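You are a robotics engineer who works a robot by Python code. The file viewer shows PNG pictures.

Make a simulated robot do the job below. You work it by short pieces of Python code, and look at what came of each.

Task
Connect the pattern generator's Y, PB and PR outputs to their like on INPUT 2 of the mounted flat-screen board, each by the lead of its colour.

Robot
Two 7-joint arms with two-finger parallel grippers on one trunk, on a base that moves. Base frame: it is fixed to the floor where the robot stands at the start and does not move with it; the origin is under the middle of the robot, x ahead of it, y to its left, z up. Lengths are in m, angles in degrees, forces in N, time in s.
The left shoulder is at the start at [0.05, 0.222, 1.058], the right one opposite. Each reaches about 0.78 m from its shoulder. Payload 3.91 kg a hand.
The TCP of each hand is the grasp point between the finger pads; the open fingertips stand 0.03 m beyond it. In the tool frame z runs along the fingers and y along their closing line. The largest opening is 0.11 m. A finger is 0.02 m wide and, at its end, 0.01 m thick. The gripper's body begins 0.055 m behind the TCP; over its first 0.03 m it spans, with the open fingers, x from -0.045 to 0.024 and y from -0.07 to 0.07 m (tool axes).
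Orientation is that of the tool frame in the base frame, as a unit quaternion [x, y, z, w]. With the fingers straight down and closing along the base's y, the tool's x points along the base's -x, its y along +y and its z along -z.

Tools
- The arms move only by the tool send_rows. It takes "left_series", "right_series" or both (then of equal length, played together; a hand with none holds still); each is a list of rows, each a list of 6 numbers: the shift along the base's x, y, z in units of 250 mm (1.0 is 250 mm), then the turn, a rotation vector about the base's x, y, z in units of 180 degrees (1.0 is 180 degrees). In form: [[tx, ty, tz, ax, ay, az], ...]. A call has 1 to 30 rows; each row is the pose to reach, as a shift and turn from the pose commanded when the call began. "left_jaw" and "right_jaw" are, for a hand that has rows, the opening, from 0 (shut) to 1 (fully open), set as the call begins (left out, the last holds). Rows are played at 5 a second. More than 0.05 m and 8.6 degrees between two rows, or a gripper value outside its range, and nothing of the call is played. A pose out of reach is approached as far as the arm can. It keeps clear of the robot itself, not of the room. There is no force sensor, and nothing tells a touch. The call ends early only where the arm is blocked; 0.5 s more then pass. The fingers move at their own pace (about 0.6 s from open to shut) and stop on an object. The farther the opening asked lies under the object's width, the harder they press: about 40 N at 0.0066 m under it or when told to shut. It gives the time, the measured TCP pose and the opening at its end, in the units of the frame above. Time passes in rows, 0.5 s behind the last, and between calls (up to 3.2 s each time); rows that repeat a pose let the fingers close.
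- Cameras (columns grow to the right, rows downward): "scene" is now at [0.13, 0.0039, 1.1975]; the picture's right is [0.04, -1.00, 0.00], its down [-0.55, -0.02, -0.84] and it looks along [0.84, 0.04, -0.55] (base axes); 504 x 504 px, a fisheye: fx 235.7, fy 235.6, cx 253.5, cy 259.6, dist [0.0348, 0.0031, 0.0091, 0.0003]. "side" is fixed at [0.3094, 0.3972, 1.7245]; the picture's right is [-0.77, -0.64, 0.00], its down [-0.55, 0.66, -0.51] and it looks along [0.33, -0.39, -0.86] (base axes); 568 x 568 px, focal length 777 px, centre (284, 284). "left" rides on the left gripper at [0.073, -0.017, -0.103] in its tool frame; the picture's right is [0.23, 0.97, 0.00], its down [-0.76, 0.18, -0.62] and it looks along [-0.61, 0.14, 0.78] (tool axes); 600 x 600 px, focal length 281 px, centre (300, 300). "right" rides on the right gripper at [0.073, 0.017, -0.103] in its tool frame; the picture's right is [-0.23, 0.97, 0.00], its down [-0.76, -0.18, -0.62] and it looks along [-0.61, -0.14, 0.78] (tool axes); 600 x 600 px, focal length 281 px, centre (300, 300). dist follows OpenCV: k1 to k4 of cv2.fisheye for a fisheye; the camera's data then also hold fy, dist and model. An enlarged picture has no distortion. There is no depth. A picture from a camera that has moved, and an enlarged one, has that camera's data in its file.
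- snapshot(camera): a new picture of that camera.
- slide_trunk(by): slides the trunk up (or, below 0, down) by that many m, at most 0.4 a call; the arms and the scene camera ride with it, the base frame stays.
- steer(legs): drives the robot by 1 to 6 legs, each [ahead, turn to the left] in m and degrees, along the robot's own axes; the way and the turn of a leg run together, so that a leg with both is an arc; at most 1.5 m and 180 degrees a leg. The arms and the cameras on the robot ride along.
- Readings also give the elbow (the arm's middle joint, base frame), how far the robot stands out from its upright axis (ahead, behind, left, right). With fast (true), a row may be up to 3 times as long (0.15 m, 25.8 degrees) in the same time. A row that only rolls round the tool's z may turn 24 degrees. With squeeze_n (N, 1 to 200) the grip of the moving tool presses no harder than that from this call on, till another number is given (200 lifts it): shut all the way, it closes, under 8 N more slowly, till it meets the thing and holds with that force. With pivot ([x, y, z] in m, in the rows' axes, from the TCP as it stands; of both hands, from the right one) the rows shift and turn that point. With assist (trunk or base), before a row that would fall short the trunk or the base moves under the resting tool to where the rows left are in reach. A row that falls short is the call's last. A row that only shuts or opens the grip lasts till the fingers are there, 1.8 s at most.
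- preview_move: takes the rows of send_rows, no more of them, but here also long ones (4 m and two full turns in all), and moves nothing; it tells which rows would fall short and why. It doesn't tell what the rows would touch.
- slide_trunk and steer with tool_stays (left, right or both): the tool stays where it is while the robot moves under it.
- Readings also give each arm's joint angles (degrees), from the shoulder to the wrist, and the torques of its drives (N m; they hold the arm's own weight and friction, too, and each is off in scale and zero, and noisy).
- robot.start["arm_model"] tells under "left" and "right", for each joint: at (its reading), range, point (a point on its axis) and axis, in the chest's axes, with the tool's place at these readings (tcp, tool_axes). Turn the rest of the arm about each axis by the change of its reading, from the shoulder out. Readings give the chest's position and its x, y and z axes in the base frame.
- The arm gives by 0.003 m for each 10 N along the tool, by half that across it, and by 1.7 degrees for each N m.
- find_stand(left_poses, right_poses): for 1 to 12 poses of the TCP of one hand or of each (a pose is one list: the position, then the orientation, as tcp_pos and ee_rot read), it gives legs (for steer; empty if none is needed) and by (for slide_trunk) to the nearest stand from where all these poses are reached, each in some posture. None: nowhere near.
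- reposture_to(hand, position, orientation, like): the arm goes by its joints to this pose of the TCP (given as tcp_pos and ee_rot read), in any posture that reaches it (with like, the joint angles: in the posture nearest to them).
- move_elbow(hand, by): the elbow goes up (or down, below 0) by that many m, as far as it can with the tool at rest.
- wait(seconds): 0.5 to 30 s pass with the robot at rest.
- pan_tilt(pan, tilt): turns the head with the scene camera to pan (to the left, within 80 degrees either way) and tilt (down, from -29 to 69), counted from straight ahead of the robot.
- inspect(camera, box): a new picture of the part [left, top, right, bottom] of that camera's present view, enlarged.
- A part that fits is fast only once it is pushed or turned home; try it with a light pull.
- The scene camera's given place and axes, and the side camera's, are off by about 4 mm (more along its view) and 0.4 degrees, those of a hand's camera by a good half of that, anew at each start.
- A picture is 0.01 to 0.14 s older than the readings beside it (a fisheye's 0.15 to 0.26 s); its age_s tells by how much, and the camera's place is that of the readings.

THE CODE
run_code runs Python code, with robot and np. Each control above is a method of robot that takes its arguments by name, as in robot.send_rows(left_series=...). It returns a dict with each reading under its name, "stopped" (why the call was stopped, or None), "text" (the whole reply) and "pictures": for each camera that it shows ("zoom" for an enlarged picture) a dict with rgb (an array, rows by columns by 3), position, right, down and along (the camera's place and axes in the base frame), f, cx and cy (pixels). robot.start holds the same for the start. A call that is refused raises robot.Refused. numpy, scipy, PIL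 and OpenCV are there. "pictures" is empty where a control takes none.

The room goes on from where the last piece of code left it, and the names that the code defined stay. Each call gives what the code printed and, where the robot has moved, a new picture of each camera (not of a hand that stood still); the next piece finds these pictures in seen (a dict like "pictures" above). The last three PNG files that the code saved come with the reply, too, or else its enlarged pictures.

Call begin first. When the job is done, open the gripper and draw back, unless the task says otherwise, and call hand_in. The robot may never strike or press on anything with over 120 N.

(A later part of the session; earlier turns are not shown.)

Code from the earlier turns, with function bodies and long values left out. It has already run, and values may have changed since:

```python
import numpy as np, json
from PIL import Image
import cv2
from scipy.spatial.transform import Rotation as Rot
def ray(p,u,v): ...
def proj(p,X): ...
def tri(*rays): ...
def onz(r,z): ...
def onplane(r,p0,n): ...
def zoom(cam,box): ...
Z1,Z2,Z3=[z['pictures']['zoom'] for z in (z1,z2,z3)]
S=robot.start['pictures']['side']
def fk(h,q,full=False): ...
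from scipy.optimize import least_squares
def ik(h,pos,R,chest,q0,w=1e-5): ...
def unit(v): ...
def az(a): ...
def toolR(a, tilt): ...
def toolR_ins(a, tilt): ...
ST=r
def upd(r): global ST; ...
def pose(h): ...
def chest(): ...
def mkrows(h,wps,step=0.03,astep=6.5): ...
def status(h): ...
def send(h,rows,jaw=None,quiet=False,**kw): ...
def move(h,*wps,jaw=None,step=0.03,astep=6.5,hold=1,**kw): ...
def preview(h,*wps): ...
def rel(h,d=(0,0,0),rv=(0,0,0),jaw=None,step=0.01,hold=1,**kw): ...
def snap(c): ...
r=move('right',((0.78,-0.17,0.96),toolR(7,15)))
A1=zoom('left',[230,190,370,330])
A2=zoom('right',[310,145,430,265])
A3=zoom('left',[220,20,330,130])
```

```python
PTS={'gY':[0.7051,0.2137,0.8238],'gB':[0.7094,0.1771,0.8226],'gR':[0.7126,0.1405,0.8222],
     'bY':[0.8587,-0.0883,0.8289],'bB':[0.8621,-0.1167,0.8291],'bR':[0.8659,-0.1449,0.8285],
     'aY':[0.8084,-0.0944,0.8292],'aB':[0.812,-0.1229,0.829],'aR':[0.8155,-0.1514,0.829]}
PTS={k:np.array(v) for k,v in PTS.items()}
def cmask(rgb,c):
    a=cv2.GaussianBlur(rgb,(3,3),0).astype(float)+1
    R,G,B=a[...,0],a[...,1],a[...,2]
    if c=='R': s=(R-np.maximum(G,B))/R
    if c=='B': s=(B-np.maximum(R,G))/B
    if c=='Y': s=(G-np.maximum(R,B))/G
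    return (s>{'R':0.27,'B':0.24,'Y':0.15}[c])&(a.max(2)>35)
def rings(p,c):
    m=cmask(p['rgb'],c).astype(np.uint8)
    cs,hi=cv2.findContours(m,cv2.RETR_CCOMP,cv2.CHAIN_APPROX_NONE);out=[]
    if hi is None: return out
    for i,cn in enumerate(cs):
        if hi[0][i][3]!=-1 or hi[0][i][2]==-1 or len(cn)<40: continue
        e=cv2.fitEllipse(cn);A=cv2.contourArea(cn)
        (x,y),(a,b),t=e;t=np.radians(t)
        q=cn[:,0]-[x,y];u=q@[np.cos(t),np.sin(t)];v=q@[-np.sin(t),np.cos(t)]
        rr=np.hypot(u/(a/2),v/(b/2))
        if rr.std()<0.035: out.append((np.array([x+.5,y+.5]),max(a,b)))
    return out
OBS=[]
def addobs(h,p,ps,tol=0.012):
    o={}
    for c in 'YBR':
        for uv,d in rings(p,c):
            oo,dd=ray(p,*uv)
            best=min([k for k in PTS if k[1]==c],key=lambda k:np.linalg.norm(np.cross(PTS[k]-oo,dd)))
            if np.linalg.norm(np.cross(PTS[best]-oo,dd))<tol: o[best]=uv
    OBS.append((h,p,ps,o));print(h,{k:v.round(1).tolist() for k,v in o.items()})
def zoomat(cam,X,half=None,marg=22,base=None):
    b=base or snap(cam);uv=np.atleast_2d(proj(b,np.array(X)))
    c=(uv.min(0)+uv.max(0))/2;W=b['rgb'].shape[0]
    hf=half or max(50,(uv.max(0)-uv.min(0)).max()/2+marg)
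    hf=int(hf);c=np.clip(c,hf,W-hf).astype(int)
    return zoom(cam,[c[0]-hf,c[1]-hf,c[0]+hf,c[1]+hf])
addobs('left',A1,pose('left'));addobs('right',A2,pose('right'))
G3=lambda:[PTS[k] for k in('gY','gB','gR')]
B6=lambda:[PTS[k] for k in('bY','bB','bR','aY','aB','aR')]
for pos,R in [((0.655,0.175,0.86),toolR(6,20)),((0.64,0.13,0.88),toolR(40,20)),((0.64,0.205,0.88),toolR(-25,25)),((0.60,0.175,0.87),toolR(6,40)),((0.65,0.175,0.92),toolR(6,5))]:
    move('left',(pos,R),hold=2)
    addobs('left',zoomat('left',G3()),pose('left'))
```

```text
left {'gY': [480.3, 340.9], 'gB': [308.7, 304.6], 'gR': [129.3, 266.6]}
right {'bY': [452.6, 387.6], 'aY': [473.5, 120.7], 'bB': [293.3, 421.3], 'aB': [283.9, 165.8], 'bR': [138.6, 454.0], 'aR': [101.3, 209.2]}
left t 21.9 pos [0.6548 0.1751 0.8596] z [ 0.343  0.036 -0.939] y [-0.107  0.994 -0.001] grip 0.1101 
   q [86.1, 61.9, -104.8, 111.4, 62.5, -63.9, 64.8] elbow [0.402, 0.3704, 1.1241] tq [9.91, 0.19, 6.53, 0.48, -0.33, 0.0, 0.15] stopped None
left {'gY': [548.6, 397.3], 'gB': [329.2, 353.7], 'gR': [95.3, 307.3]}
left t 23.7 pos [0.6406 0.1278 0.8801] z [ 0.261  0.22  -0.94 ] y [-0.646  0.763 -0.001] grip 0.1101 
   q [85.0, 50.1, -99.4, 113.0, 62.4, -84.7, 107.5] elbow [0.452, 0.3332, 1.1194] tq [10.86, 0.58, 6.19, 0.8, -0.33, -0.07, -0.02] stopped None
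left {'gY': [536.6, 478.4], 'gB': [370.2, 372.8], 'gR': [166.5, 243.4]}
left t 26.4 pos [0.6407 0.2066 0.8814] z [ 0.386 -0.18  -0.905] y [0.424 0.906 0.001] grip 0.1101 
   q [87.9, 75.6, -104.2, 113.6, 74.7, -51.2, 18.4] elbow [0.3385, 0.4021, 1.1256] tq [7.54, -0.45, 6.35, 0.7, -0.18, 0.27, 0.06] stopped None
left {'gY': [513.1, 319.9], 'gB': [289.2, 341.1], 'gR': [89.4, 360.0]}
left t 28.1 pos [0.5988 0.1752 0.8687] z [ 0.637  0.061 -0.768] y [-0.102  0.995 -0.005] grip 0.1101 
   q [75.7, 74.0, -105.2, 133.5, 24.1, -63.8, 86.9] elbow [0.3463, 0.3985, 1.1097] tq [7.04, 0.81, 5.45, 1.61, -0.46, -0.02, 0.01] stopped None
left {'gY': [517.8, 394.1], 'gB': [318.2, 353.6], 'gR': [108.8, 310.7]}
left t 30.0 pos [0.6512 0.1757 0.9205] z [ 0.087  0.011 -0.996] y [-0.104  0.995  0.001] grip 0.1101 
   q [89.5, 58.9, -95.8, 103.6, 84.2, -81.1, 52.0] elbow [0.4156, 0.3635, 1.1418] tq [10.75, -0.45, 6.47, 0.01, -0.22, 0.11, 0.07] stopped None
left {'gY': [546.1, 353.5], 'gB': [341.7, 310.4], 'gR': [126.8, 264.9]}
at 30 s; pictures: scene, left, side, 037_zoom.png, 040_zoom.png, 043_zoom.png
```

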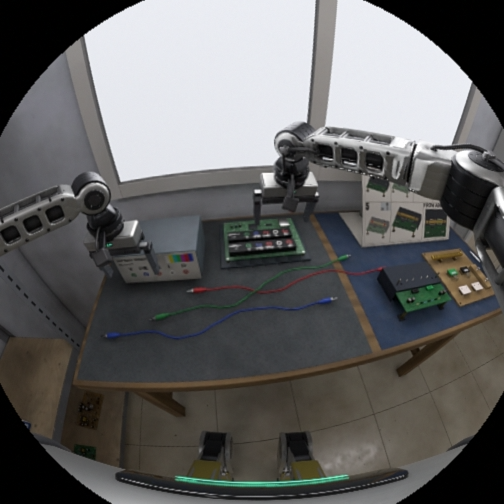

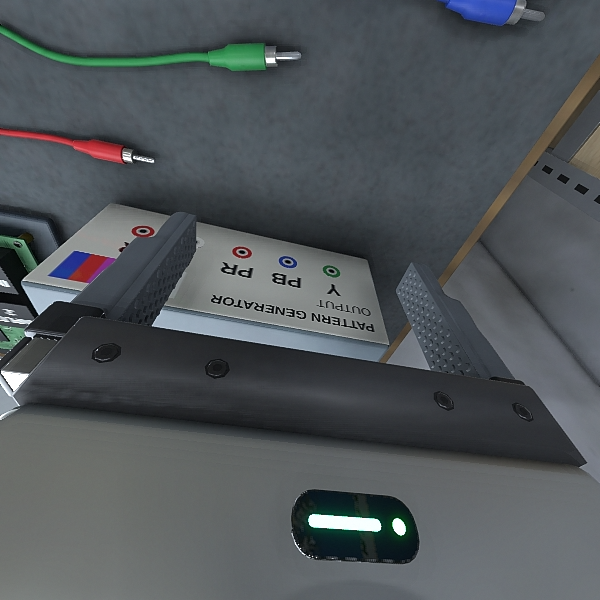

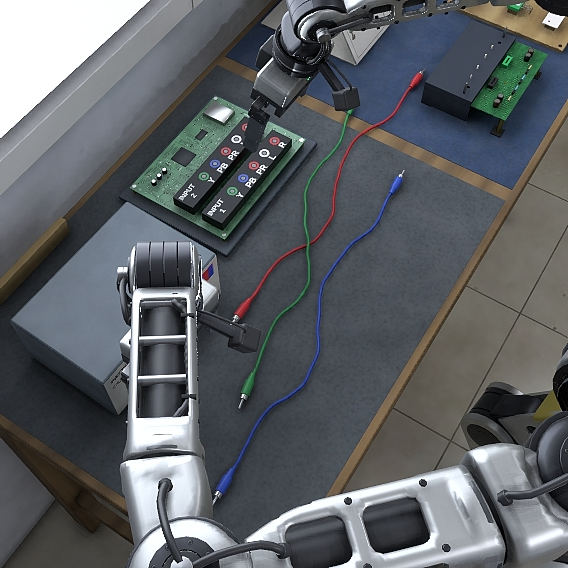

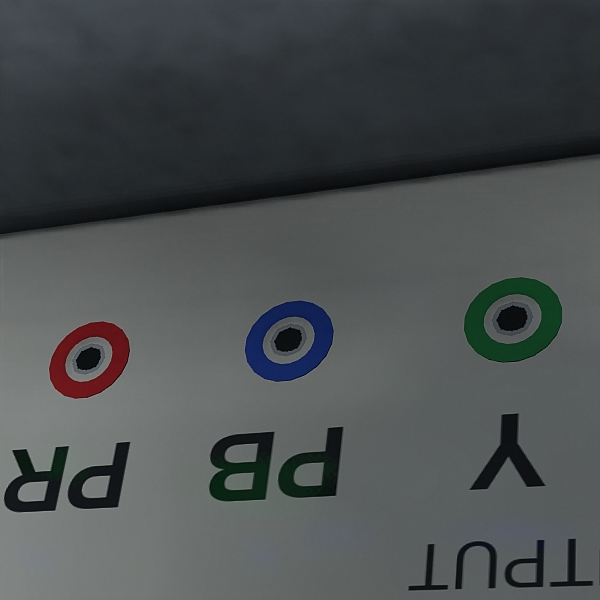

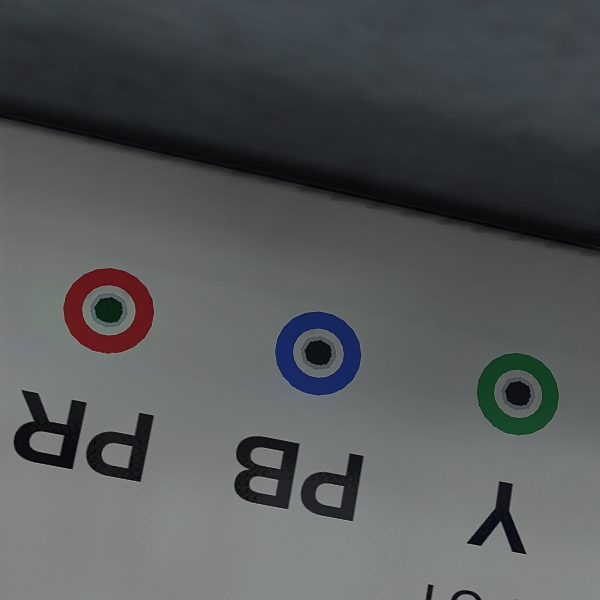

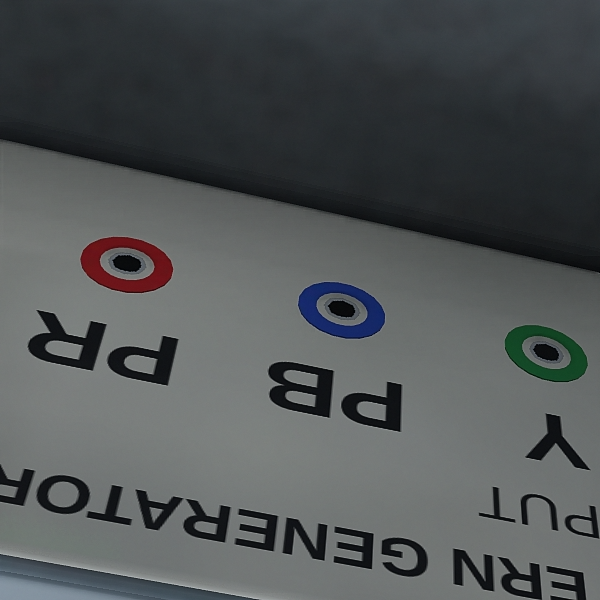

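```python
def chk(h,*wps,q0=None):
    q=np.array(q0 if q0 is not None else ST[h+'_joint angles'],float);p0,R0=pose(h)
    for p,R in wps:
        rv=Rot.from_matrix(R@R0.T).as_rotvec();n=max(2,int(np.degrees(np.linalg.norm(rv))/15));em=0
        for i in range(1,n+1):
            q,e,pts=ik(h,p0+(np.array(p)-p0)*i/n,Rot.from_rotvec(rv*i/n).as_matrix()@R0,chest(),q);em=max(em,e)
        p0=np.array(p);R0=R
        print(h,np.round(p,3),q.round(0),'err',round(em,4),'elbow',pts[3].round(2),'wrist',pts[5].round(2))
chk('right',((0.83,-0.12,0.90),toolR(7,15)),((0.82,-0.09,0.92),toolR(-40,20)),((0.80,-0.2,0.92),toolR(-80,25)),((0.80,-0.2,0.92),toolR(-110,25)),((0.84,-0.16,0.89),toolR_ins(70,25)),((0.63,0.04,0.88),toolR_ins(65,15)))
chk('right',((0.63,0.04,0.88),toolR(65,50)))
chk('left',((0.72,-0.03,0.93),toolR(-35,45)),((0.76,-0.03,0.92),toolR(-30,45)))
```

```text
right [ 0.83 -0.12  0.9 ] [  86.   -8. -101.   25.  -89.   68. -152.] err 0.0 elbow [ 0.53 -0.27  1.12] wrist [ 0.78 -0.13  1.08]
right [ 0.82 -0.09  0.92] [  85.  -20.  -90.   16. -113.   79. -102.] err 0.0107 elbow [ 0.51 -0.21  1.12] wrist [ 0.76 -0.06  1.1 ]
right [ 0.8  -0.2   0.92] [  85.  -13.  -91.   16. -115.   93.  -71.] err 0.0022 elbow [ 0.52 -0.24  1.12] wrist [ 0.79 -0.12  1.09]
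right [ 0.8  -0.2   0.92] [  85.  -16.  -92.    8. -109.   97.  -48.] err 0.0263 elbow [ 0.52 -0.23  1.12] wrist [ 0.79 -0.14  1.1 ]
right [ 0.84 -0.16  0.89] [ 71.   1. -46.   5. -65.  66. -96.] err 0.0209 elbow [ 0.53 -0.32  1.06] wrist [ 0.8  -0.32  0.97]
right [0.63 0.04 0.88] [  21.    5.  -47.   94. -132.   34.  -29.] err 0.0 elbow [ 0.36 -0.33  0.87] wrist [ 0.55 -0.13  0.93]
right [0.63 0.04 0.88] [  79.   11. -105.   94. -135.   30. -138.] err 0.0 elbow [ 0.53 -0.37  1.08] wrist [ 0.57 -0.09  1.  ]
left [ 0.72 -0.03  0.93] [ 81.  42. -94. 107.  50. -46.  46.] err 0.0 elbow [0.48 0.3  1.11] wrist [0.61 0.05 1.06]
left [ 0.76 -0.03  0.92] [ 80.  37. -94.  97.  49. -46.  47.] err 0.0 elbow [0.49 0.28 1.1 ] wrist [0.64 0.04 1.05]
at 30 s; pictures: none, as the robot has not moved
```

```python
move('left',((0.62,0.20,1.0),toolR(6,10)))
for pos,R in [((0.81,-0.13,0.90),toolR(7,20)),((0.79,-0.08,0.92),toolR(-35,25)),((0.80,-0.18,0.91),toolR(35,35))]:
    move('right',(pos,R),hold=2)
    addobs('right',zoomat('right',B6()),pose('right'))
move('right',((0.66,-0.05,0.95),toolR(55,45)),((0.645,0.07,0.875),toolR(60,50)),hold=2)
addobs('right',zoomat('right',G3()),pose('right'))
```

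```text
left t 31.0 pos [0.6187 0.1969 1.0018] z [ 0.168  0.027 -0.985] y [-0.105  0.994  0.009] grip 0.1101 
   q [97.0, 68.2, -89.7, 113.9, 87.1, -89.5, 52.3] elbow [0.3758, 0.3893, 1.1627] tq [8.0, -1.85, 6.02, -0.92, -0.09, -0.03, 0.02] stopped None
right t 32.4 pos [ 0.8107 -0.131   0.8999] z [ 0.337  0.044 -0.941] y [-0.118  0.993  0.004] grip 0.1099 
   q [89.1, 4.1, -104.4, 51.7, -95.5, 63.1, -136.0] elbow [0.536, -0.3301, 1.1343] tq [10.98, -0.69, 3.4, -1.62, 0.13, -0.23, -0.09] stopped None
right {'bB': [413.9, 429.2], 'aB': [366.9, 167.2], 'bR': [247.5, 464.0], 'aR': [156.4, 218.5]}
right t 34.2 pos [ 0.7893 -0.0807  0.92  ] z [ 0.347 -0.243 -0.906] y [0.574 0.819 0.001] grip 0.1099 
   q [90.6, -13.7, -108.6, 38.2, -100.3, 77.7, -90.0] elbow [0.5257, -0.2381, 1.1401] tq [10.52, -0.4, 2.05, -2.11, -0.14, -0.08, -0.03] stopped None
right {'bY': [524.8, 272.7], 'aY': [269.7, 140.1], 'bB': [412.9, 372.5], 'aB': [167.4, 268.0], 'bR': [319.4, 455.9], 'aR': [83.8, 372.2]}
right t 36.9 pos [ 0.8006 -0.179   0.9098] z [ 0.478  0.334 -0.813] y [-0.576  0.817 -0.003] grip 0.1099 
   q [91.4, 25.7, -108.1, 76.5, -97.5, 39.3, -158.6] elbow [0.5136, -0.438, 1.1473] tq [10.59, -0.93, 4.25, -0.78, 0.04, -0.41, 0.01] stopped None
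right {}
right t 40.4 pos [0.6496 0.0498 0.8894] z [ 0.468  0.614 -0.635] y [-0.817  0.575 -0.046] grip 0.11 
   q [78.6, 7.0, -102.7, 92.7, -145.2, 40.5, -124.1] elbow [0.5271, -0.3453, 1.0792] tq [8.69, -0.99, 3.71, 0.2, -0.03, -0.52, -0.04] stopped stopped in row 14 (right hand): the arm was blocked; the commanded pose is now the measured one
time: 40.4
left_tcp_pos: [0.6199, 0.1961, 1.0004]
left_ee_rot: [-0.052, 0.995, 0.007, 0.088]
left_grip_width: 0.1101
left_joint angles: [96.9, 68.2, -89.6, 114.1, 87.0, -89.3, 52.5]
left_joint torques: [8.77, -1.33, 6.45, -0.44, -0.1, 0.05, 0.07]
left_elbow: [0.3777, 0.3873, 1.1608]
right_tcp_pos: [0.6496, 0.0498, 0.8894]
right_ee_rot: [-0.425, 0.798, 0.178, 0.388]
right_grip_width: 0.11
right_joint angles: [78.6, 7.0, -102.7, 92.7, -145.2, 40.5, -124.1]
right_joint torques: [8.69, -0.99, 3.71, 0.2, -0.03, -0.52, -0.04]
right_elbow: [0.5271, -0.3453, 1.0792]
right joints allow a turn about the tool's z of: [190.0, -100.0]
trunk travel left (down, up): [-0.387, 0.096]
robot x, y, heading: [0.1927, -0.101, -1.2]
stands out: [0.526, 0.293, 0.553, 0.295]
chest position: [0.1909, -0.1023, 1.1441]
chest axes: [[0.9999, -0.0134, 0.0007], [0.0134, 0.9999, 0.0004], [-0.0007, -0.0004, 1.0]]
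head pan, tilt: [-0.1, 44.9]
stopped in row 14 (right hand): the arm was blocked; the commanded pose is now the measured one
right {}
at 40 s; pictures: scene, right, left, side, 051_zoom.png, 054_zoom.png, 057_zoom.png
```

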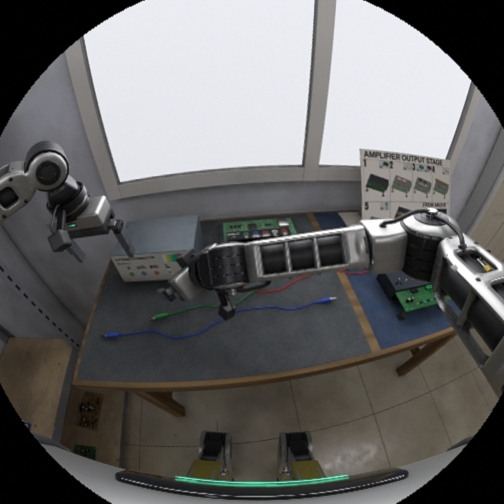

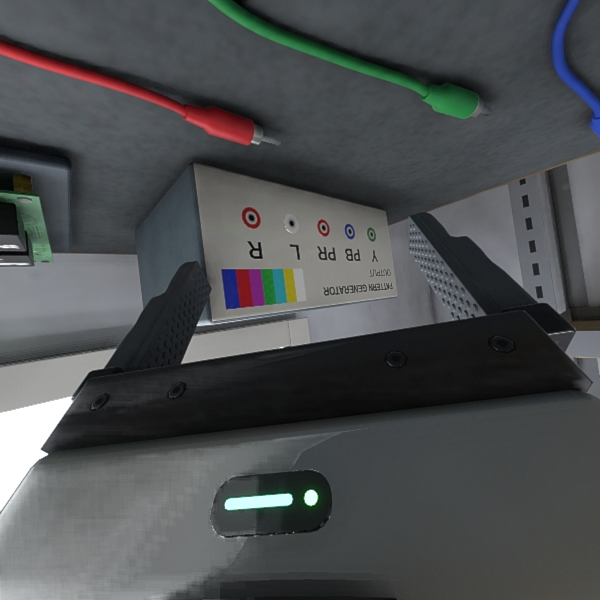

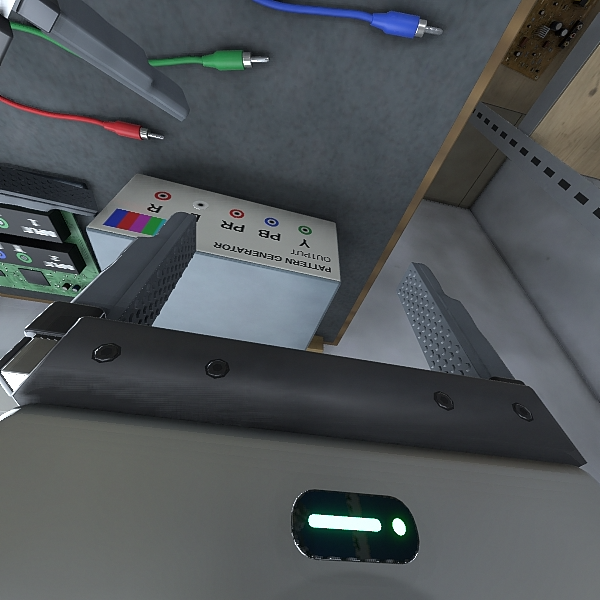

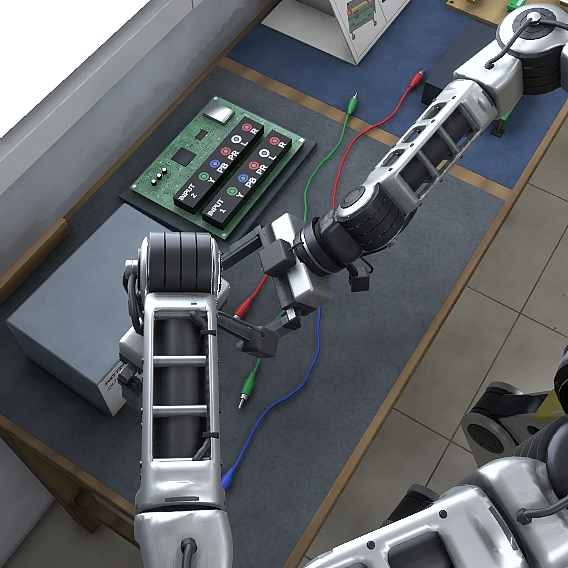

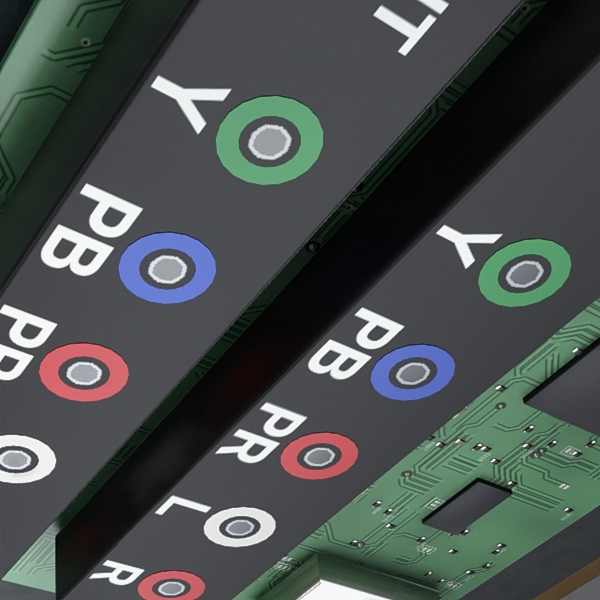

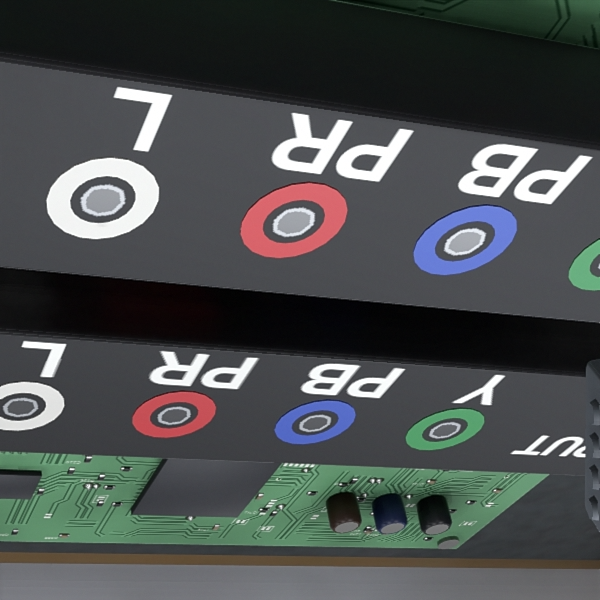

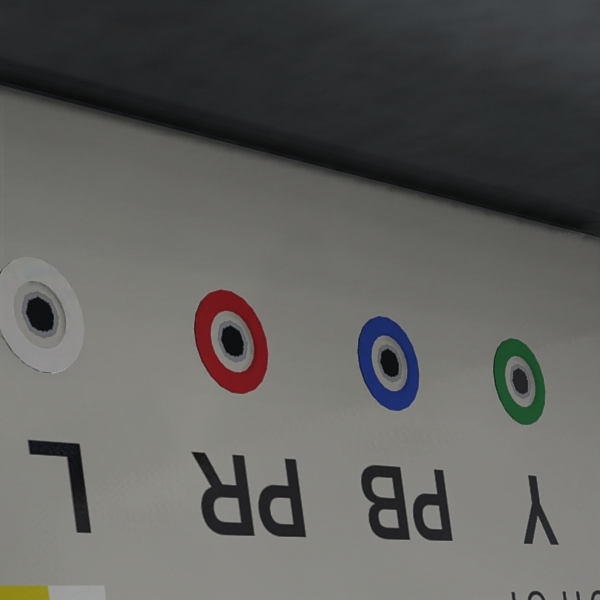

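```python
rel('right',(-0.015,-0.06,0.04),step=0.015)
upd(robot.wait(seconds=0.5))
move('left',((0.60,0.27,1.05),toolR(6,10)))
Z2b=zoom('side',[80,240,270,430])
Z3b=zoomat('scene',G3(),half=55)
```

```text
right t 41.9 pos [ 0.6318 -0.0102  0.9302] z [ 0.456  0.617 -0.641] y [-0.823  0.567 -0.04 ] grip 0.1098 
   q [84.4, 19.5, -102.1, 107.9, -141.0, 42.1, -125.1] elbow [0.5217, -0.4087, 1.1125] tq [9.1, -0.27, 4.77, 1.11, -0.08, -0.31, -0.06] stopped None
left t 43.7 pos [0.6003 0.2691 1.0491] z [ 0.166  0.023 -0.986] y [-0.105  0.994  0.005] grip 0.1101 
   q [101.1, 78.0, -84.6, 110.6, 91.6, -97.1, 39.2] elbow [0.3279, 0.404, 1.1599] tq [7.02, -1.99, 6.1, -0.4, -0.16, 0.16, 0.09] stopped None
at 44 s; pictures: scene, right, left, side, 062_zoom.png, 064_zoom.png
```

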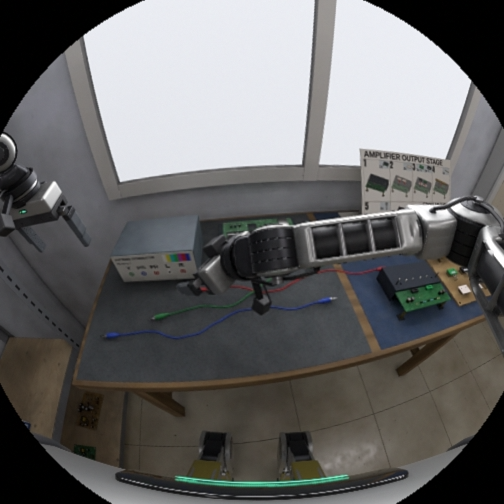

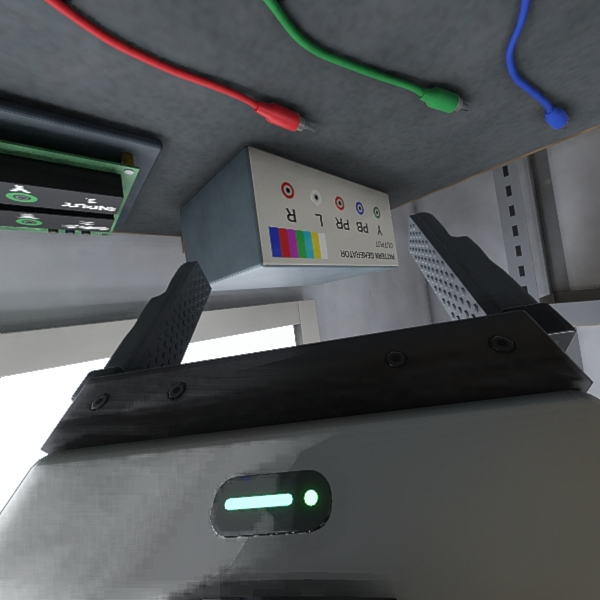

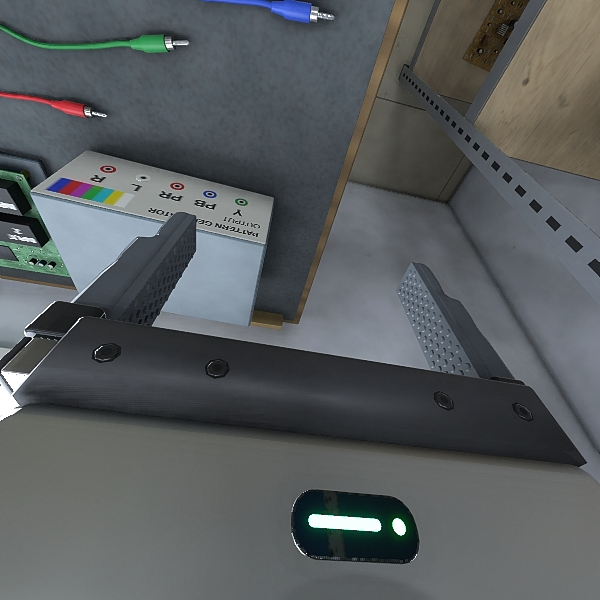

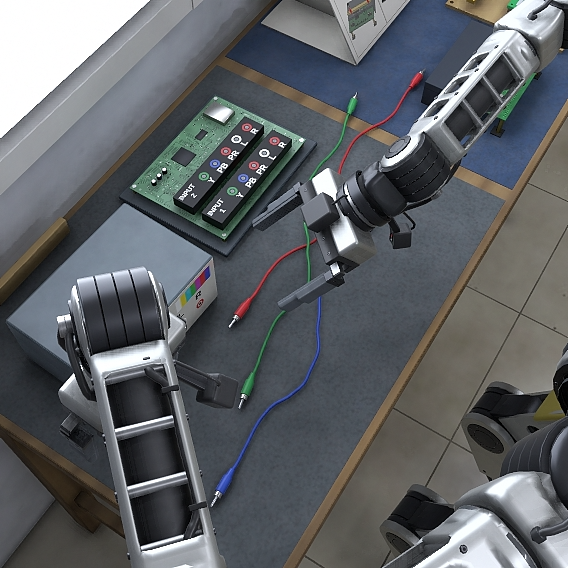

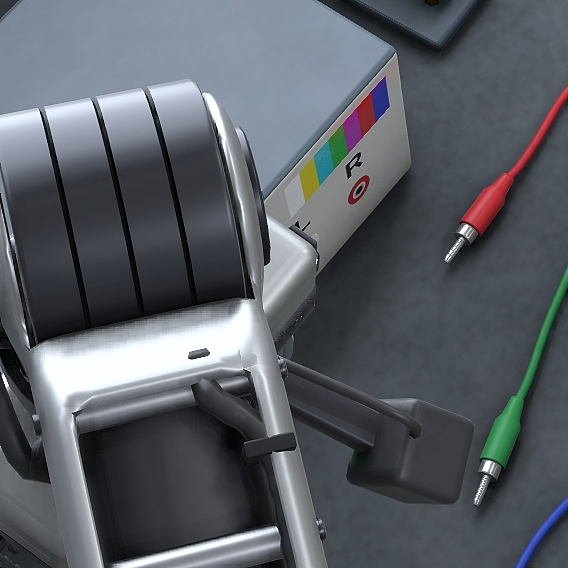

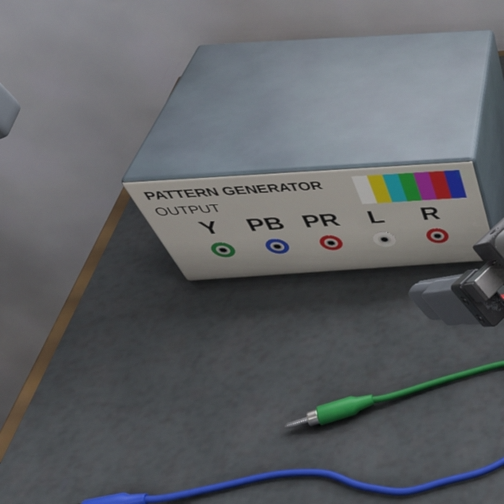

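```python
print('TR shift',onz(ray(Z2b,397,52),0.89)-onz(ray(Z2,406,43),0.89))
# rename old generator points, new ones start from the shifted guess
for c in 'YBR':
    PTS['o'+c]=PTS['g'+c].copy();PTS['g'+c]=PTS['g'+c]+[0,0.006,0]
OBS=[(h,p,ps,{('o'+k[1] if k[0]=='g' else k):v for k,v in o.items()}) for h,p,ps,o in OBS]
OLD={k:PTS.pop(k) for k in list(PTS) if k[0]=='o'}
OBS=OBS[:-1]
h,p,ps,o=OBS.pop();addobs(h,p,ps,tol=0.025)
CAL={'left':np.zeros(6),'right':np.zeros(6),'side':np.zeros(6),'scene':np.zeros(6)}
def cor(p,c,dv=None):
    if isinstance(c,str): c=CAL[c]
    C=np.stack([p['right'],p['down'],p['along']],1)
    U,_,Vt=np.linalg.svd(C);C=U@Vt
    q=dict(p);q['position']=p['position']+C@c[:3];C2=C@Rot.from_rotvec(c[3:]).as_matrix()
    if dv is not None:
        q['position']=q['position']+dv[:3];C2=Rot.from_rotvec(dv[3:]).as_matrix()@C2
    q['right'],q['down'],q['along']=C2.T
    return q
def bundle(sp=0.0003,sr=0.0012,verbose=True):
    allp={**OLD,**PTS};keys=[k for k in allp if any(k in o for *_,o in OBS)]
    cams=list(CAL);nk=len(keys);nc=len(cams);nv=len(OBS)
    def un(x): return dict(zip(keys,x[:3*nk].reshape(-1,3))),dict(zip(cams,x[3*nk:3*nk+6*nc].reshape(-1,6))),x[3*nk+6*nc:].reshape(-1,6)
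    def f(x):
        P,C,V=un(x);res=[]
        for (h,p,ps,o),dv in zip(OBS,V):
            q=cor(p,C[h],dv)
            for k,uv in o.items(): res+=list((proj(q,P[k])-uv)/0.7)
        for c in cams: res+=list(C[c]/(np.r_[[0.002]*3,[0.004]*3]*(1 if c in('left','right') else 2)))
        res+=list((V/np.r_[[sp]*3,[sr]*3]).ravel())
        for k in keys: res+=list((P[k]-allp[k])/0.05)
        return np.array(res)
    x0=np.r_[np.concatenate([allp[k] for k in keys]),np.concatenate([CAL[c] for c in cams]),np.zeros(6*nv)]
    s=least_squares(f,x0,x_scale=0.001);P,C,V=un(s.x)
    for k in keys: (OLD if k in OLD else PTS)[k]=P[k].copy()
    for c in cams: CAL[c]=C[c].copy()
    if verbose:
        sd=np.sqrt(np.diag(np.linalg.inv(s.jac.T@s.jac)));Ps,Cs,_=un(sd)
        print('cost',2*s.cost,'nobs',2*sum(len(o) for *_,o in OBS))
        for k in keys: print(k,P[k],(Ps[k]*1000).round(2))
        for c in cams: print(c,(C[c][:3]*1000).round(2),np.degrees(C[c][3:]).round(2),'sd',(Cs[c][:3]*1000).round(2))
        print('view dev mm',(V[:,:3]*1000).round(2).tolist())
addobs('right',zoomat('right',G3()),pose('right'),tol=0.02)
addobs('left',zoomat('left',G3()),pose('left'),tol=0.02)
addobs('side',Z1,None,tol=0.02)
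bundle()
```

```text
TR shift [-0.0001  0.0058 -0.    ]
right {'bY': [444.9, 429.4], 'bB': [315.1, 422.2], 'aB': [465.2, 240.1], 'bR': [174.1, 414.5], 'aR': [293.9, 220.2]}
right {'gY': [455.5, 369.5], 'gB': [352.6, 344.0], 'gR': [232.6, 314.1]}
left {'gY': [483.7, 346.4], 'gB': [305.3, 302.3], 'gR': [120.4, 256.6]}
side {'aY': [306.0, 332.4], 'bY': [220.9, 288.1], 'aB': [338.6, 293.6], 'bB': [254.0, 250.2], 'aR': [370.5, 255.8], 'bR': [286.5, 213.4]}
cost 65.05742570503938 nobs 102
oY [0.6974 0.2145 0.8361] [0.51 0.76 0.94]
oB [0.7007 0.1786 0.8359] [0.46 0.72 0.91]
oR [0.704  0.1427 0.8358] [0.45 0.72 0.9 ]
gY [0.7015 0.2204 0.8319] [0.96 0.95 1.36]
gB [0.7041 0.1839 0.832 ] [0.93 0.94 1.29]
gR [0.7068 0.1475 0.8322] [0.92 0.95 1.23]
bY [ 0.848  -0.0814  0.8394] [0.47 0.57 1.31]
bB [ 0.8515 -0.1093  0.8394] [0.46 0.56 1.28]
bR [ 0.855  -0.1372  0.8393] [0.48 0.56 1.27]
aY [ 0.7981 -0.0876  0.8395] [0.51 0.63 1.29]
aB [ 0.8016 -0.1155  0.8394] [0.5  0.62 1.28]
aR [ 0.8051 -0.1435  0.8393] [0.51 0.61 1.26]
left [-1.23 -0.5   2.53] [-0.12 -0.16  0.05] sd [0.96 0.98 1.41]
right [-2.55  0.2   0.33] [ 0.17  0.15 -0.01] sd [0.74 1.2  1.03]
side [ 1.4   0.42 -2.8 ] [ 0.17  0.21 -0.11] sd [3.54 3.52 3.69]
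scene [-0. -0. -0.] [-0.  0. -0.] sd [4. 4. 4.]
view dev mm [[-0.0, -0.13, -0.1], [-0.31, 0.63, -0.19], [-0.19, 0.02, -0.77], [-0.11, 0.2, 0.34], [-0.13, 0.23, 0.05], [0.01, 0.29, 0.44], [0.42, -0.61, 0.04], [-0.03, -0.43, 0.05], [0.18, -0.02, 0.06], [0.18, -0.18, 0.06], [0.12, -0.04, 0.09], [-0.12, 0.04, -0.09], [-0.01, 0.0, 0.01]]
at 44 s; pictures: 067_zoom.png, 069_zoom.png
```

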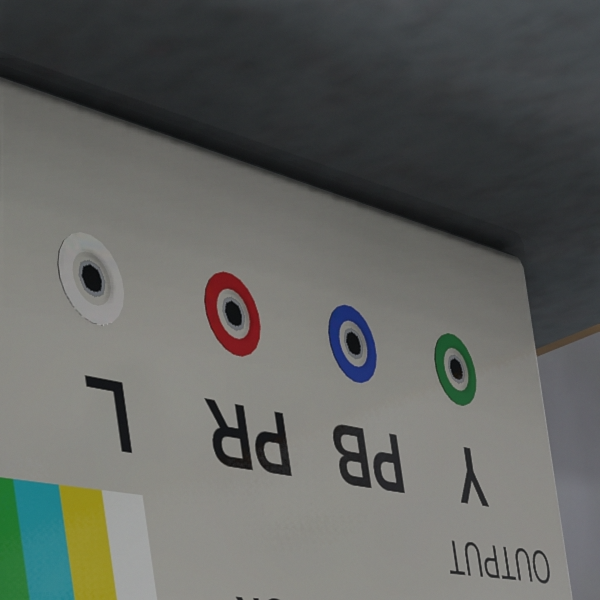

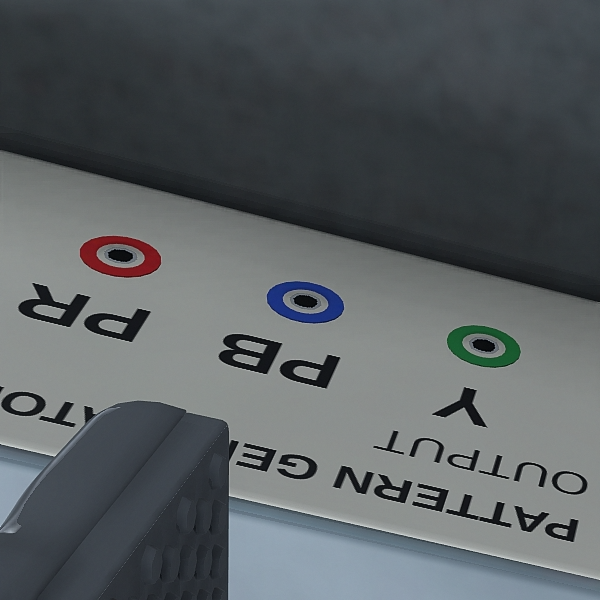

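```python
bundle(sp=0.0008,sr=0.002)
L=seen['left'];Rr=seen['right'];Sd=cor(S,'side')
Lc_=cor(L,'left');Rc_=cor(Rr,'right')
print('gen TR',tri(ray(Lc_,31,190),ray(Rc_,264,265)),'BR',tri(ray(Lc_,86,151),ray(Rc_,249,147)),'TL',tri(ray(Lc_,265,244),ray(Rc_,400,265)))
print('green tip',tri(ray(Lc_,189,42),ray(Sd,240,409),ray(cor(A3,'left'),552,301)))
print('red tip',tri(ray(Lc_,107,115),ray(Rc_,315,130),ray(cor(Z2,'side'),447,261)))
for n,a,z in [('genBackL',(8,320),0.902),('genBackR',(124,204),0.902),('plate',(228,255),0.807),('plate',(316,141),0.807),('plate',(120,197),0.807),('amp',(425,83),0.847),('amp',(471,103),0.847),('amp',(472,20),0.847),('card',(357,64),0.8),('card',(262,22),0.8)]:
    print(n,onz(ray(Sd,*a),z))
```

```text
cost 17.930119932548017 nobs 102
oY [0.6972 0.215  0.8367] [0.99 1.24 1.45]
oB [0.7005 0.179  0.8365] [0.96 1.19 1.43]
oR [0.7038 0.143  0.8364] [0.95 1.2  1.42]
gY [0.7012 0.2208 0.8324] [1.6  1.61 2.08]
gB [0.7038 0.1843 0.8326] [1.58 1.56 1.98]
gR [0.7063 0.1479 0.8328] [1.58 1.54 1.91]
bY [ 0.8481 -0.0812  0.8402] [0.95 1.   1.85]
bB [ 0.8515 -0.109   0.8401] [0.95 0.99 1.84]
bR [ 0.855  -0.1368  0.8401] [0.96 0.99 1.83]
aY [ 0.7983 -0.0872  0.8402] [0.93 1.03 1.81]
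aB [ 0.8018 -0.1151  0.8401] [0.92 1.02 1.81]
aR [ 0.8053 -0.1429  0.84  ] [0.93 1.01 1.8 ]
left [-1.02  0.28  1.27] [-0.07 -0.11  0.1 ] sd [1.31 1.32 1.7 ]
right [-1.68  0.49  0.69] [0.14 0.07 0.02] sd [1.04 1.53 1.26]
side [ 1.01 -0.1  -1.46] [ 0.16  0.19 -0.05] sd [3.56 3.56 3.78]
scene [ 0. -0. -0.] [-0. -0. -0.] sd [4. 4. 4.]
view dev mm [[0.06, -0.23, -0.13], [-0.4, 0.99, -0.42], [0.0, 0.1, -1.26], [-0.2, 0.23, 0.57], [-0.47, 0.33, 0.16], [-0.01, 0.42, 0.74], [0.62, -0.85, -0.09], [-0.11, -0.67, 0.2], [0.06, -0.1, 0.02], [0.5, -0.21, 0.15], [0.12, -0.09, 0.18], [-0.12, 0.09, -0.18], [-0.05, -0.01, 0.05]]
gen TR (array([0.7145, 0.0394, 0.8995]), array([0.0003, 0.0003])) BR (array([0.7144, 0.0394, 0.8056]), array([0.0011, 0.0011])) TL (array([0.6987, 0.2574, 0.8984]), array([0.0015, 0.0015]))
green tip (array([0.5802, 0.1486, 0.8114]), array([0.0012, 0.0006, 0.0006]))
red tip (array([0.6687, 0.0677, 0.8049]), array([0.0008, 0.0002, 0.0009]))
genBackL [0.8433 0.2644 0.902 ]
genBackR [0.8601 0.0536 0.902 ]
plate [ 0.7468 -0.0164  0.807 ]
plate [ 0.7815 -0.261   0.807 ]
plate [0.9375 0.0087 0.807 ]
amp [ 0.7032 -0.4342  0.847 ]
amp [ 0.625 -0.444  0.847]
amp [ 0.7244 -0.6037  0.847 ]
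card [ 0.8368 -0.4424  0.8   ]
card [ 1.0256 -0.4193  0.8   ]
at 44 s; pictures: none, as the robot has not moved
```

```python
g1=zoom('side',[240,150,430,340])
g2=zoom('scene',[0,150,110,260])
g3=zoom('scene',[170,220,280,330])
p,R=pose('right')
def tl(X): return R.T@(np.array(X)-p)
im=g1['rgb'].copy();q=cor(g1,'side')
def box(lo,hi):
    import itertools
    return np.array(list(itertools.product(*zip(lo,hi))))
for lo,hi in [((-0.01,0.055,-0.055),(0.01,0.065,0.03)),((-0.01,-0.065,-0.055),(0.01,-0.055,0.03)),((-0.024,-0.07,-0.11),(0.024,0.07,-0.055)),((-0.045,-0.022,-0.1),(-0.024,0.022,-0.055))]:
    B=box(lo,hi);uv=proj(q,B@R.T+p)
    for i in range(8):
        for j in range(i):
            if (B[i]!=B[j]).sum()==1: cv2.line(im,tuple(uv[i].astype(int)),tuple(uv[j].astype(int)),(255,255,0),1)
Image.fromarray(np.hstack([g1['rgb'],im])).save('g.png')
Image.fromarray(np.hstack([g2['rgb'],g3['rgb']])).save('g2.png')
```

```text
at 44 s; pictures: g.png, g2.png
```

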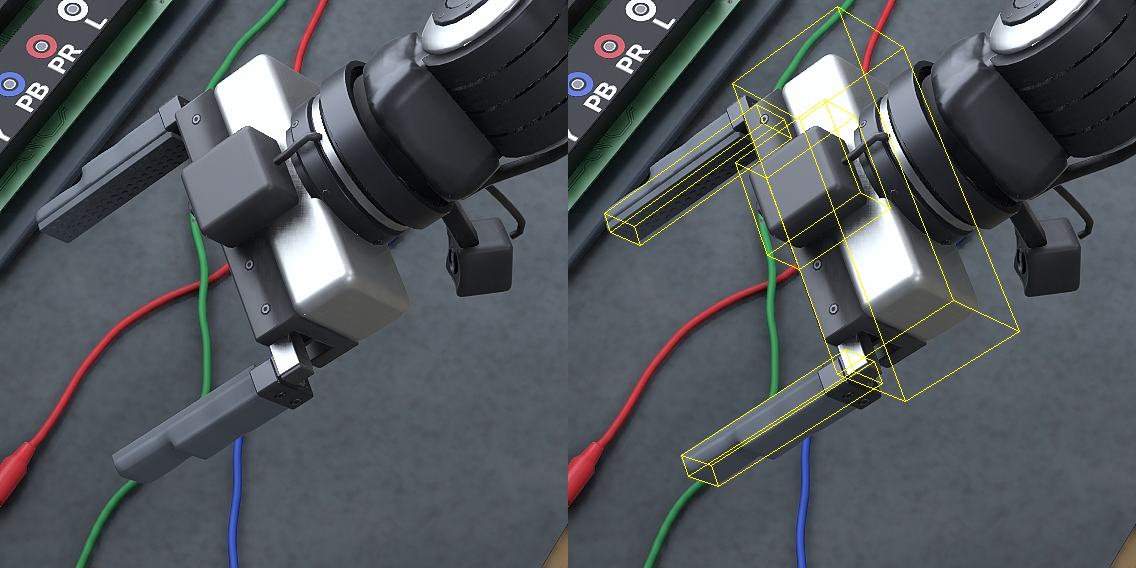

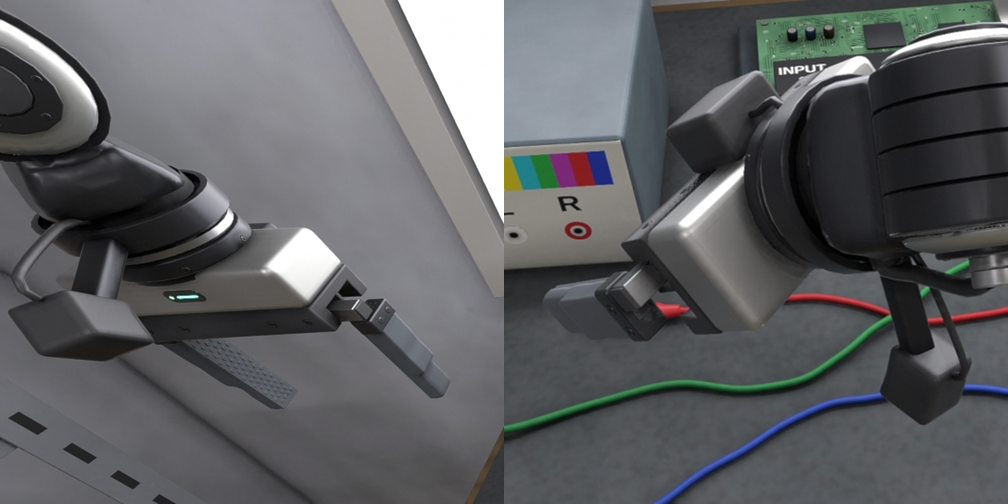

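```python
ZT=0.801
def grid(lo,hi,s=0.008):
    ax=[np.linspace(a,b,max(2,int(np.ceil((b-a)/s))+1)) for a,b in zip(lo,hi)]
    g=np.stack(np.meshgrid(*ax,indexing='ij'),-1).reshape(-1,3)
    on=((g==np.array(lo))|(g==np.array(hi))).any(1);return g[on]
def handpts(h,w):
    s=-1 if h=='left' else 1;P={}
    f=np.vstack([grid((-0.01,w/2,0.004),(0.01,w/2+0.01,0.03),0.005),grid((-0.011,w/2,-0.055),(0.011,w/2+0.015,0.004))])
    P['finger']=np.vstack([f,f*[1,-1,1]])
    P['body']=np.vstack([grid((-0.024,-0.066,-0.105),(0.024,0.066,-0.055)),grid((-0.045,-0.022,-0.1),(-0.024,0.022,-0.055))])
    P['cam']=grid((0.055,s*0.017-0.025,-0.145),(0.112,s*0.017+0.025,-0.09),0.012)
    a=np.linspace(0,2*np.pi,16,endpoint=False)
    P['wrist']=np.array([[0.048*np.cos(t),0.048*np.sin(t),z] for t in a for z in np.arange(-0.24,-0.1,0.02)])
    return P
def obox(c,yaw,size): return (np.array(c,float),Rot.from_euler('z',yaw,degrees=True).as_matrix(),np.array(size)/2)
OBST={'table':obox((0.75,-0.3,ZT-0.05),7,(0.7,1.4,0.1)),
 'gen':obox((0.7815,0.154,0.85),4.1,(0.152,0.222,0.1)),
 'plate':obox((0.858,-0.126,0.805),7.3,(0.195,0.25,0.012)),
 'pcb':obox((0.858,-0.126,0.812),7.3,(0.175,0.228,0.022)),
 'jacks':obox((0.822,-0.12,0.82),7.1,(0.095,0.19,0.042)),
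 'caps':obox((0.91,-0.12,0.82),7.1,(0.06,0.2,0.03)),
 'amp':obox((0.645,-0.53,0.83),7,(0.15,0.18,0.075)),
 'card':obox((0.945,-0.58,0.95),7,(0.19,0.30,0.32)),
 'wall':obox((1.12,0,1.2),7,(0.2,3,1)),
 'shelf':obox((0.2,0.72,1.0),7.5,(0.85,0.4,2))}
def sdist(X,ob):
    c,R,hs=ob;q=np.abs((X-c)@R)-hs
    return np.linalg.norm(np.maximum(q,0),axis=1)+np.minimum(q.max(1),0)
from scipy.spatial import cKDTree
def clearance(h,wps,w=None,start=None):
    p0,R0=start or pose(h);w0=ST[h+'_grip_width'];H=handpts(h,w0 if w is None else w)
    if w is not None and abs(w-w0)>0.004 and start is None: H0=handpts(h,w0)
    else: H0=None
    oh='left' if h=='right' else 'right';po,Ro=pose(oh)
    O=np.vstack(list(handpts(oh,ST[oh+'_grip_width']).values()))@Ro.T+po;T=cKDTree(O)
    e=np.array(ST[oh+'_elbow']);wr=po-Ro[:,2]*0.19
    best={}
    for wi,(p,R) in enumerate(wps):
        p=p0 if p is None else np.array(p);R=R0 if R is None else R
        rv=Rot.from_matrix(R@R0.T).as_rotvec();n=max(1,int(max(np.linalg.norm(p-p0)/0.008,np.degrees(np.linalg.norm(rv))/4)))
        for i in range(1,n+1):
            pi=p0+(p-p0)*i/n;Ri=Rot.from_rotvec(rv*i/n).as_matrix()@R0
            for HH in ([H,H0] if (H0 and wi==0 and i==1) else [H]):
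              for part,P in HH.items():
                X=P@Ri.T+pi;ds={k:sdist(X,ob).min() for k,ob in OBST.items()}
                ds['hand']=T.query(X)[0].min()
                s=np.clip((X-e)@(wr-e)/((wr-e)@(wr-e)),0,1);ds['forearm']=np.linalg.norm(X-e-s[:,None]*(wr-e),axis=1).min()-0.05
                for k,d in ds.items():
                    if d<best.get(k,(9,))[0]: best[k]=(round(float(d),4),part)
        p0,R0=p,R
    return {k:v for k,v in best.items() if v[0]<0.04}
def smove(h,*wps,jaw=None,marg=0.008,ok=(),**kw):
    c=clearance(h,wps,None if jaw is None else jaw*0.11);print('clear',c)
    assert all(v[0]>marg or k in ok for k,v in c.items()),'too close'
    r=move(h,*wps,jaw=jaw,**kw)
    assert not r['stopped']
    return r
print('check of the bump',clearance('right',[((0.645,0.07,0.875),toolR(60,50))]))
smove('right',((0.60,-0.27,0.99),toolR(40,35)))
smove('left',((0.62,0.10,1.0),toolR(50,20)),((0.655,0.02,0.93),toolR(97,25)),jaw=0.3)
```

```text
check of the bump {'gen': (-0.0041, 'finger')}
clear {}
right t 46.1 pos [ 0.5998 -0.2719  0.9871] z [ 0.439  0.367 -0.82 ] y [-0.644  0.765 -0.002] grip 0.1098 
   q [105.8, 65.6, -107.8, 131.2, -104.4, 51.9, -149.7] elbow [0.3717, -0.587, 1.1766] tq [6.12, -2.35, 4.08, -0.67, -0.06, -0.36, 0.02] stopped None
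clear {'gen': (0.034, 'finger')}
left t 49.6 pos [0.6552 0.0196 0.9313] z [-0.051  0.421 -0.905] y [-0.993 -0.119  0.001] grip 0.0325 
   q [93.1, 18.5, -101.8, 84.9, 86.9, -103.6, 163.2] elbow [0.5324, 0.1917, 1.1557] tq [13.12, -0.56, 6.01, -0.42, -0.07, -0.5, 0.03] stopped None
at 50 s; pictures: scene, right, left, side
```

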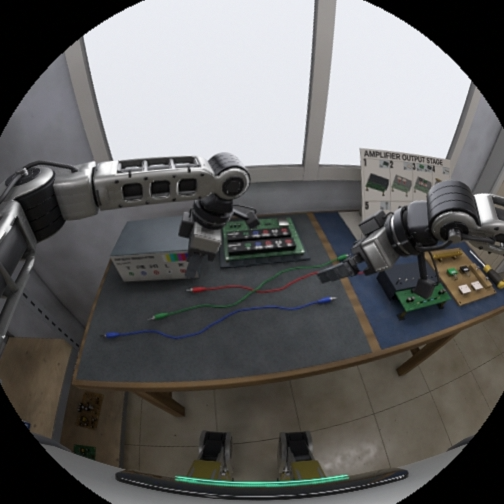

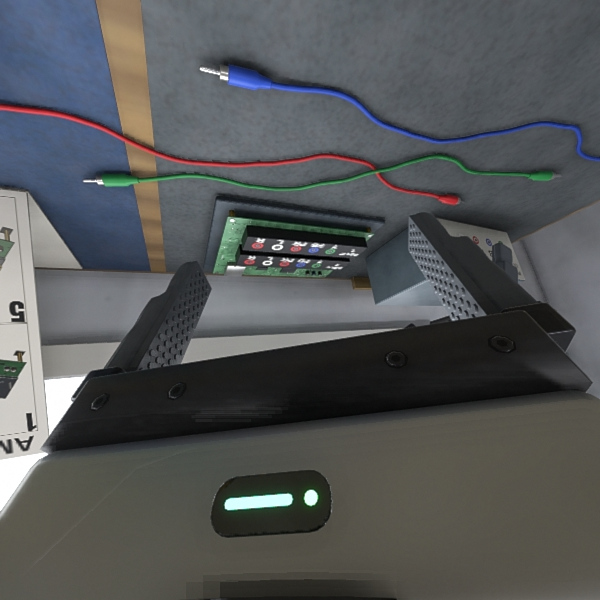

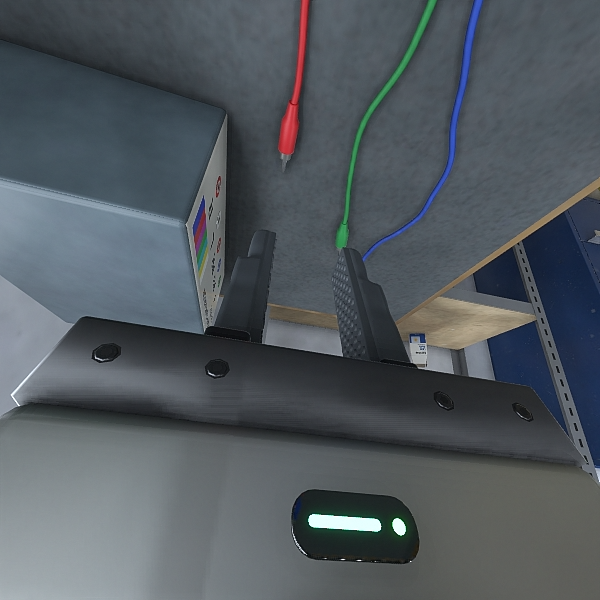

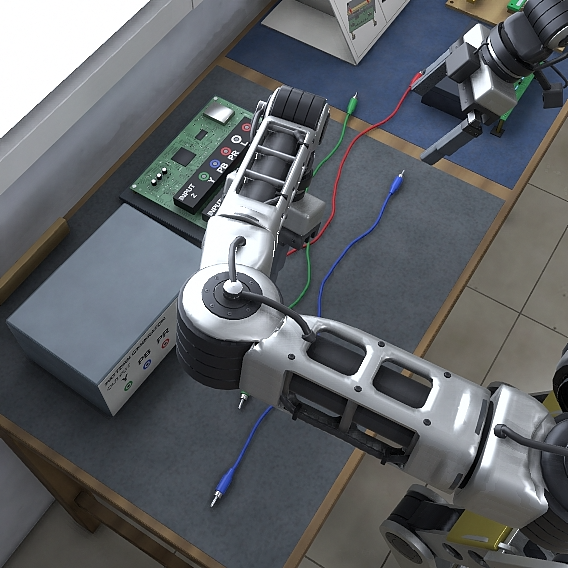

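```python
q=cor(A3,'left')
ax=[onz(ray(q,*a),0.8075) for a in [(552,301),(413,302),(352,302),(157,304),(36,300)]]
print([round(np.linalg.norm(a-ax[0])*1000,1) for a in ax],ax[0],ax[-1])
for a,b in [((255,230),(255,377)),((385,244),(385,359)),((480,280),(480,323)),((42,268),(45,343)),((10,272),(10,323))]:
    o,d1=ray(q,*a);_,d2=ray(q,*b);m=onz((o,unit(d1+d2)),0.8075)
    print('dia',np.linalg.norm(m-o)*np.linalg.norm(d1-d2)*1000)
V1=zoomat('left',[0.672,0.043,0.8075]);V2=zoomat('scene',[0.672,0.043,0.8075],half=42);V3=zoomat('right',[0.672,0.043,0.8075])
```

```text
[np.float64(0.0), np.float64(13.9), np.float64(20.1), np.float64(40.0), np.float64(52.5)] [0.5821 0.1487 0.8075] [0.5996 0.0992 0.8075]
dia 11.64780633113835
dia 9.023544874131593
dia 3.3594342931177215
dia 6.023174243963745
dia 4.11114604547009
at 50 s; pictures: 077_zoom.png, 079_zoom.png, 081_zoom.png
```

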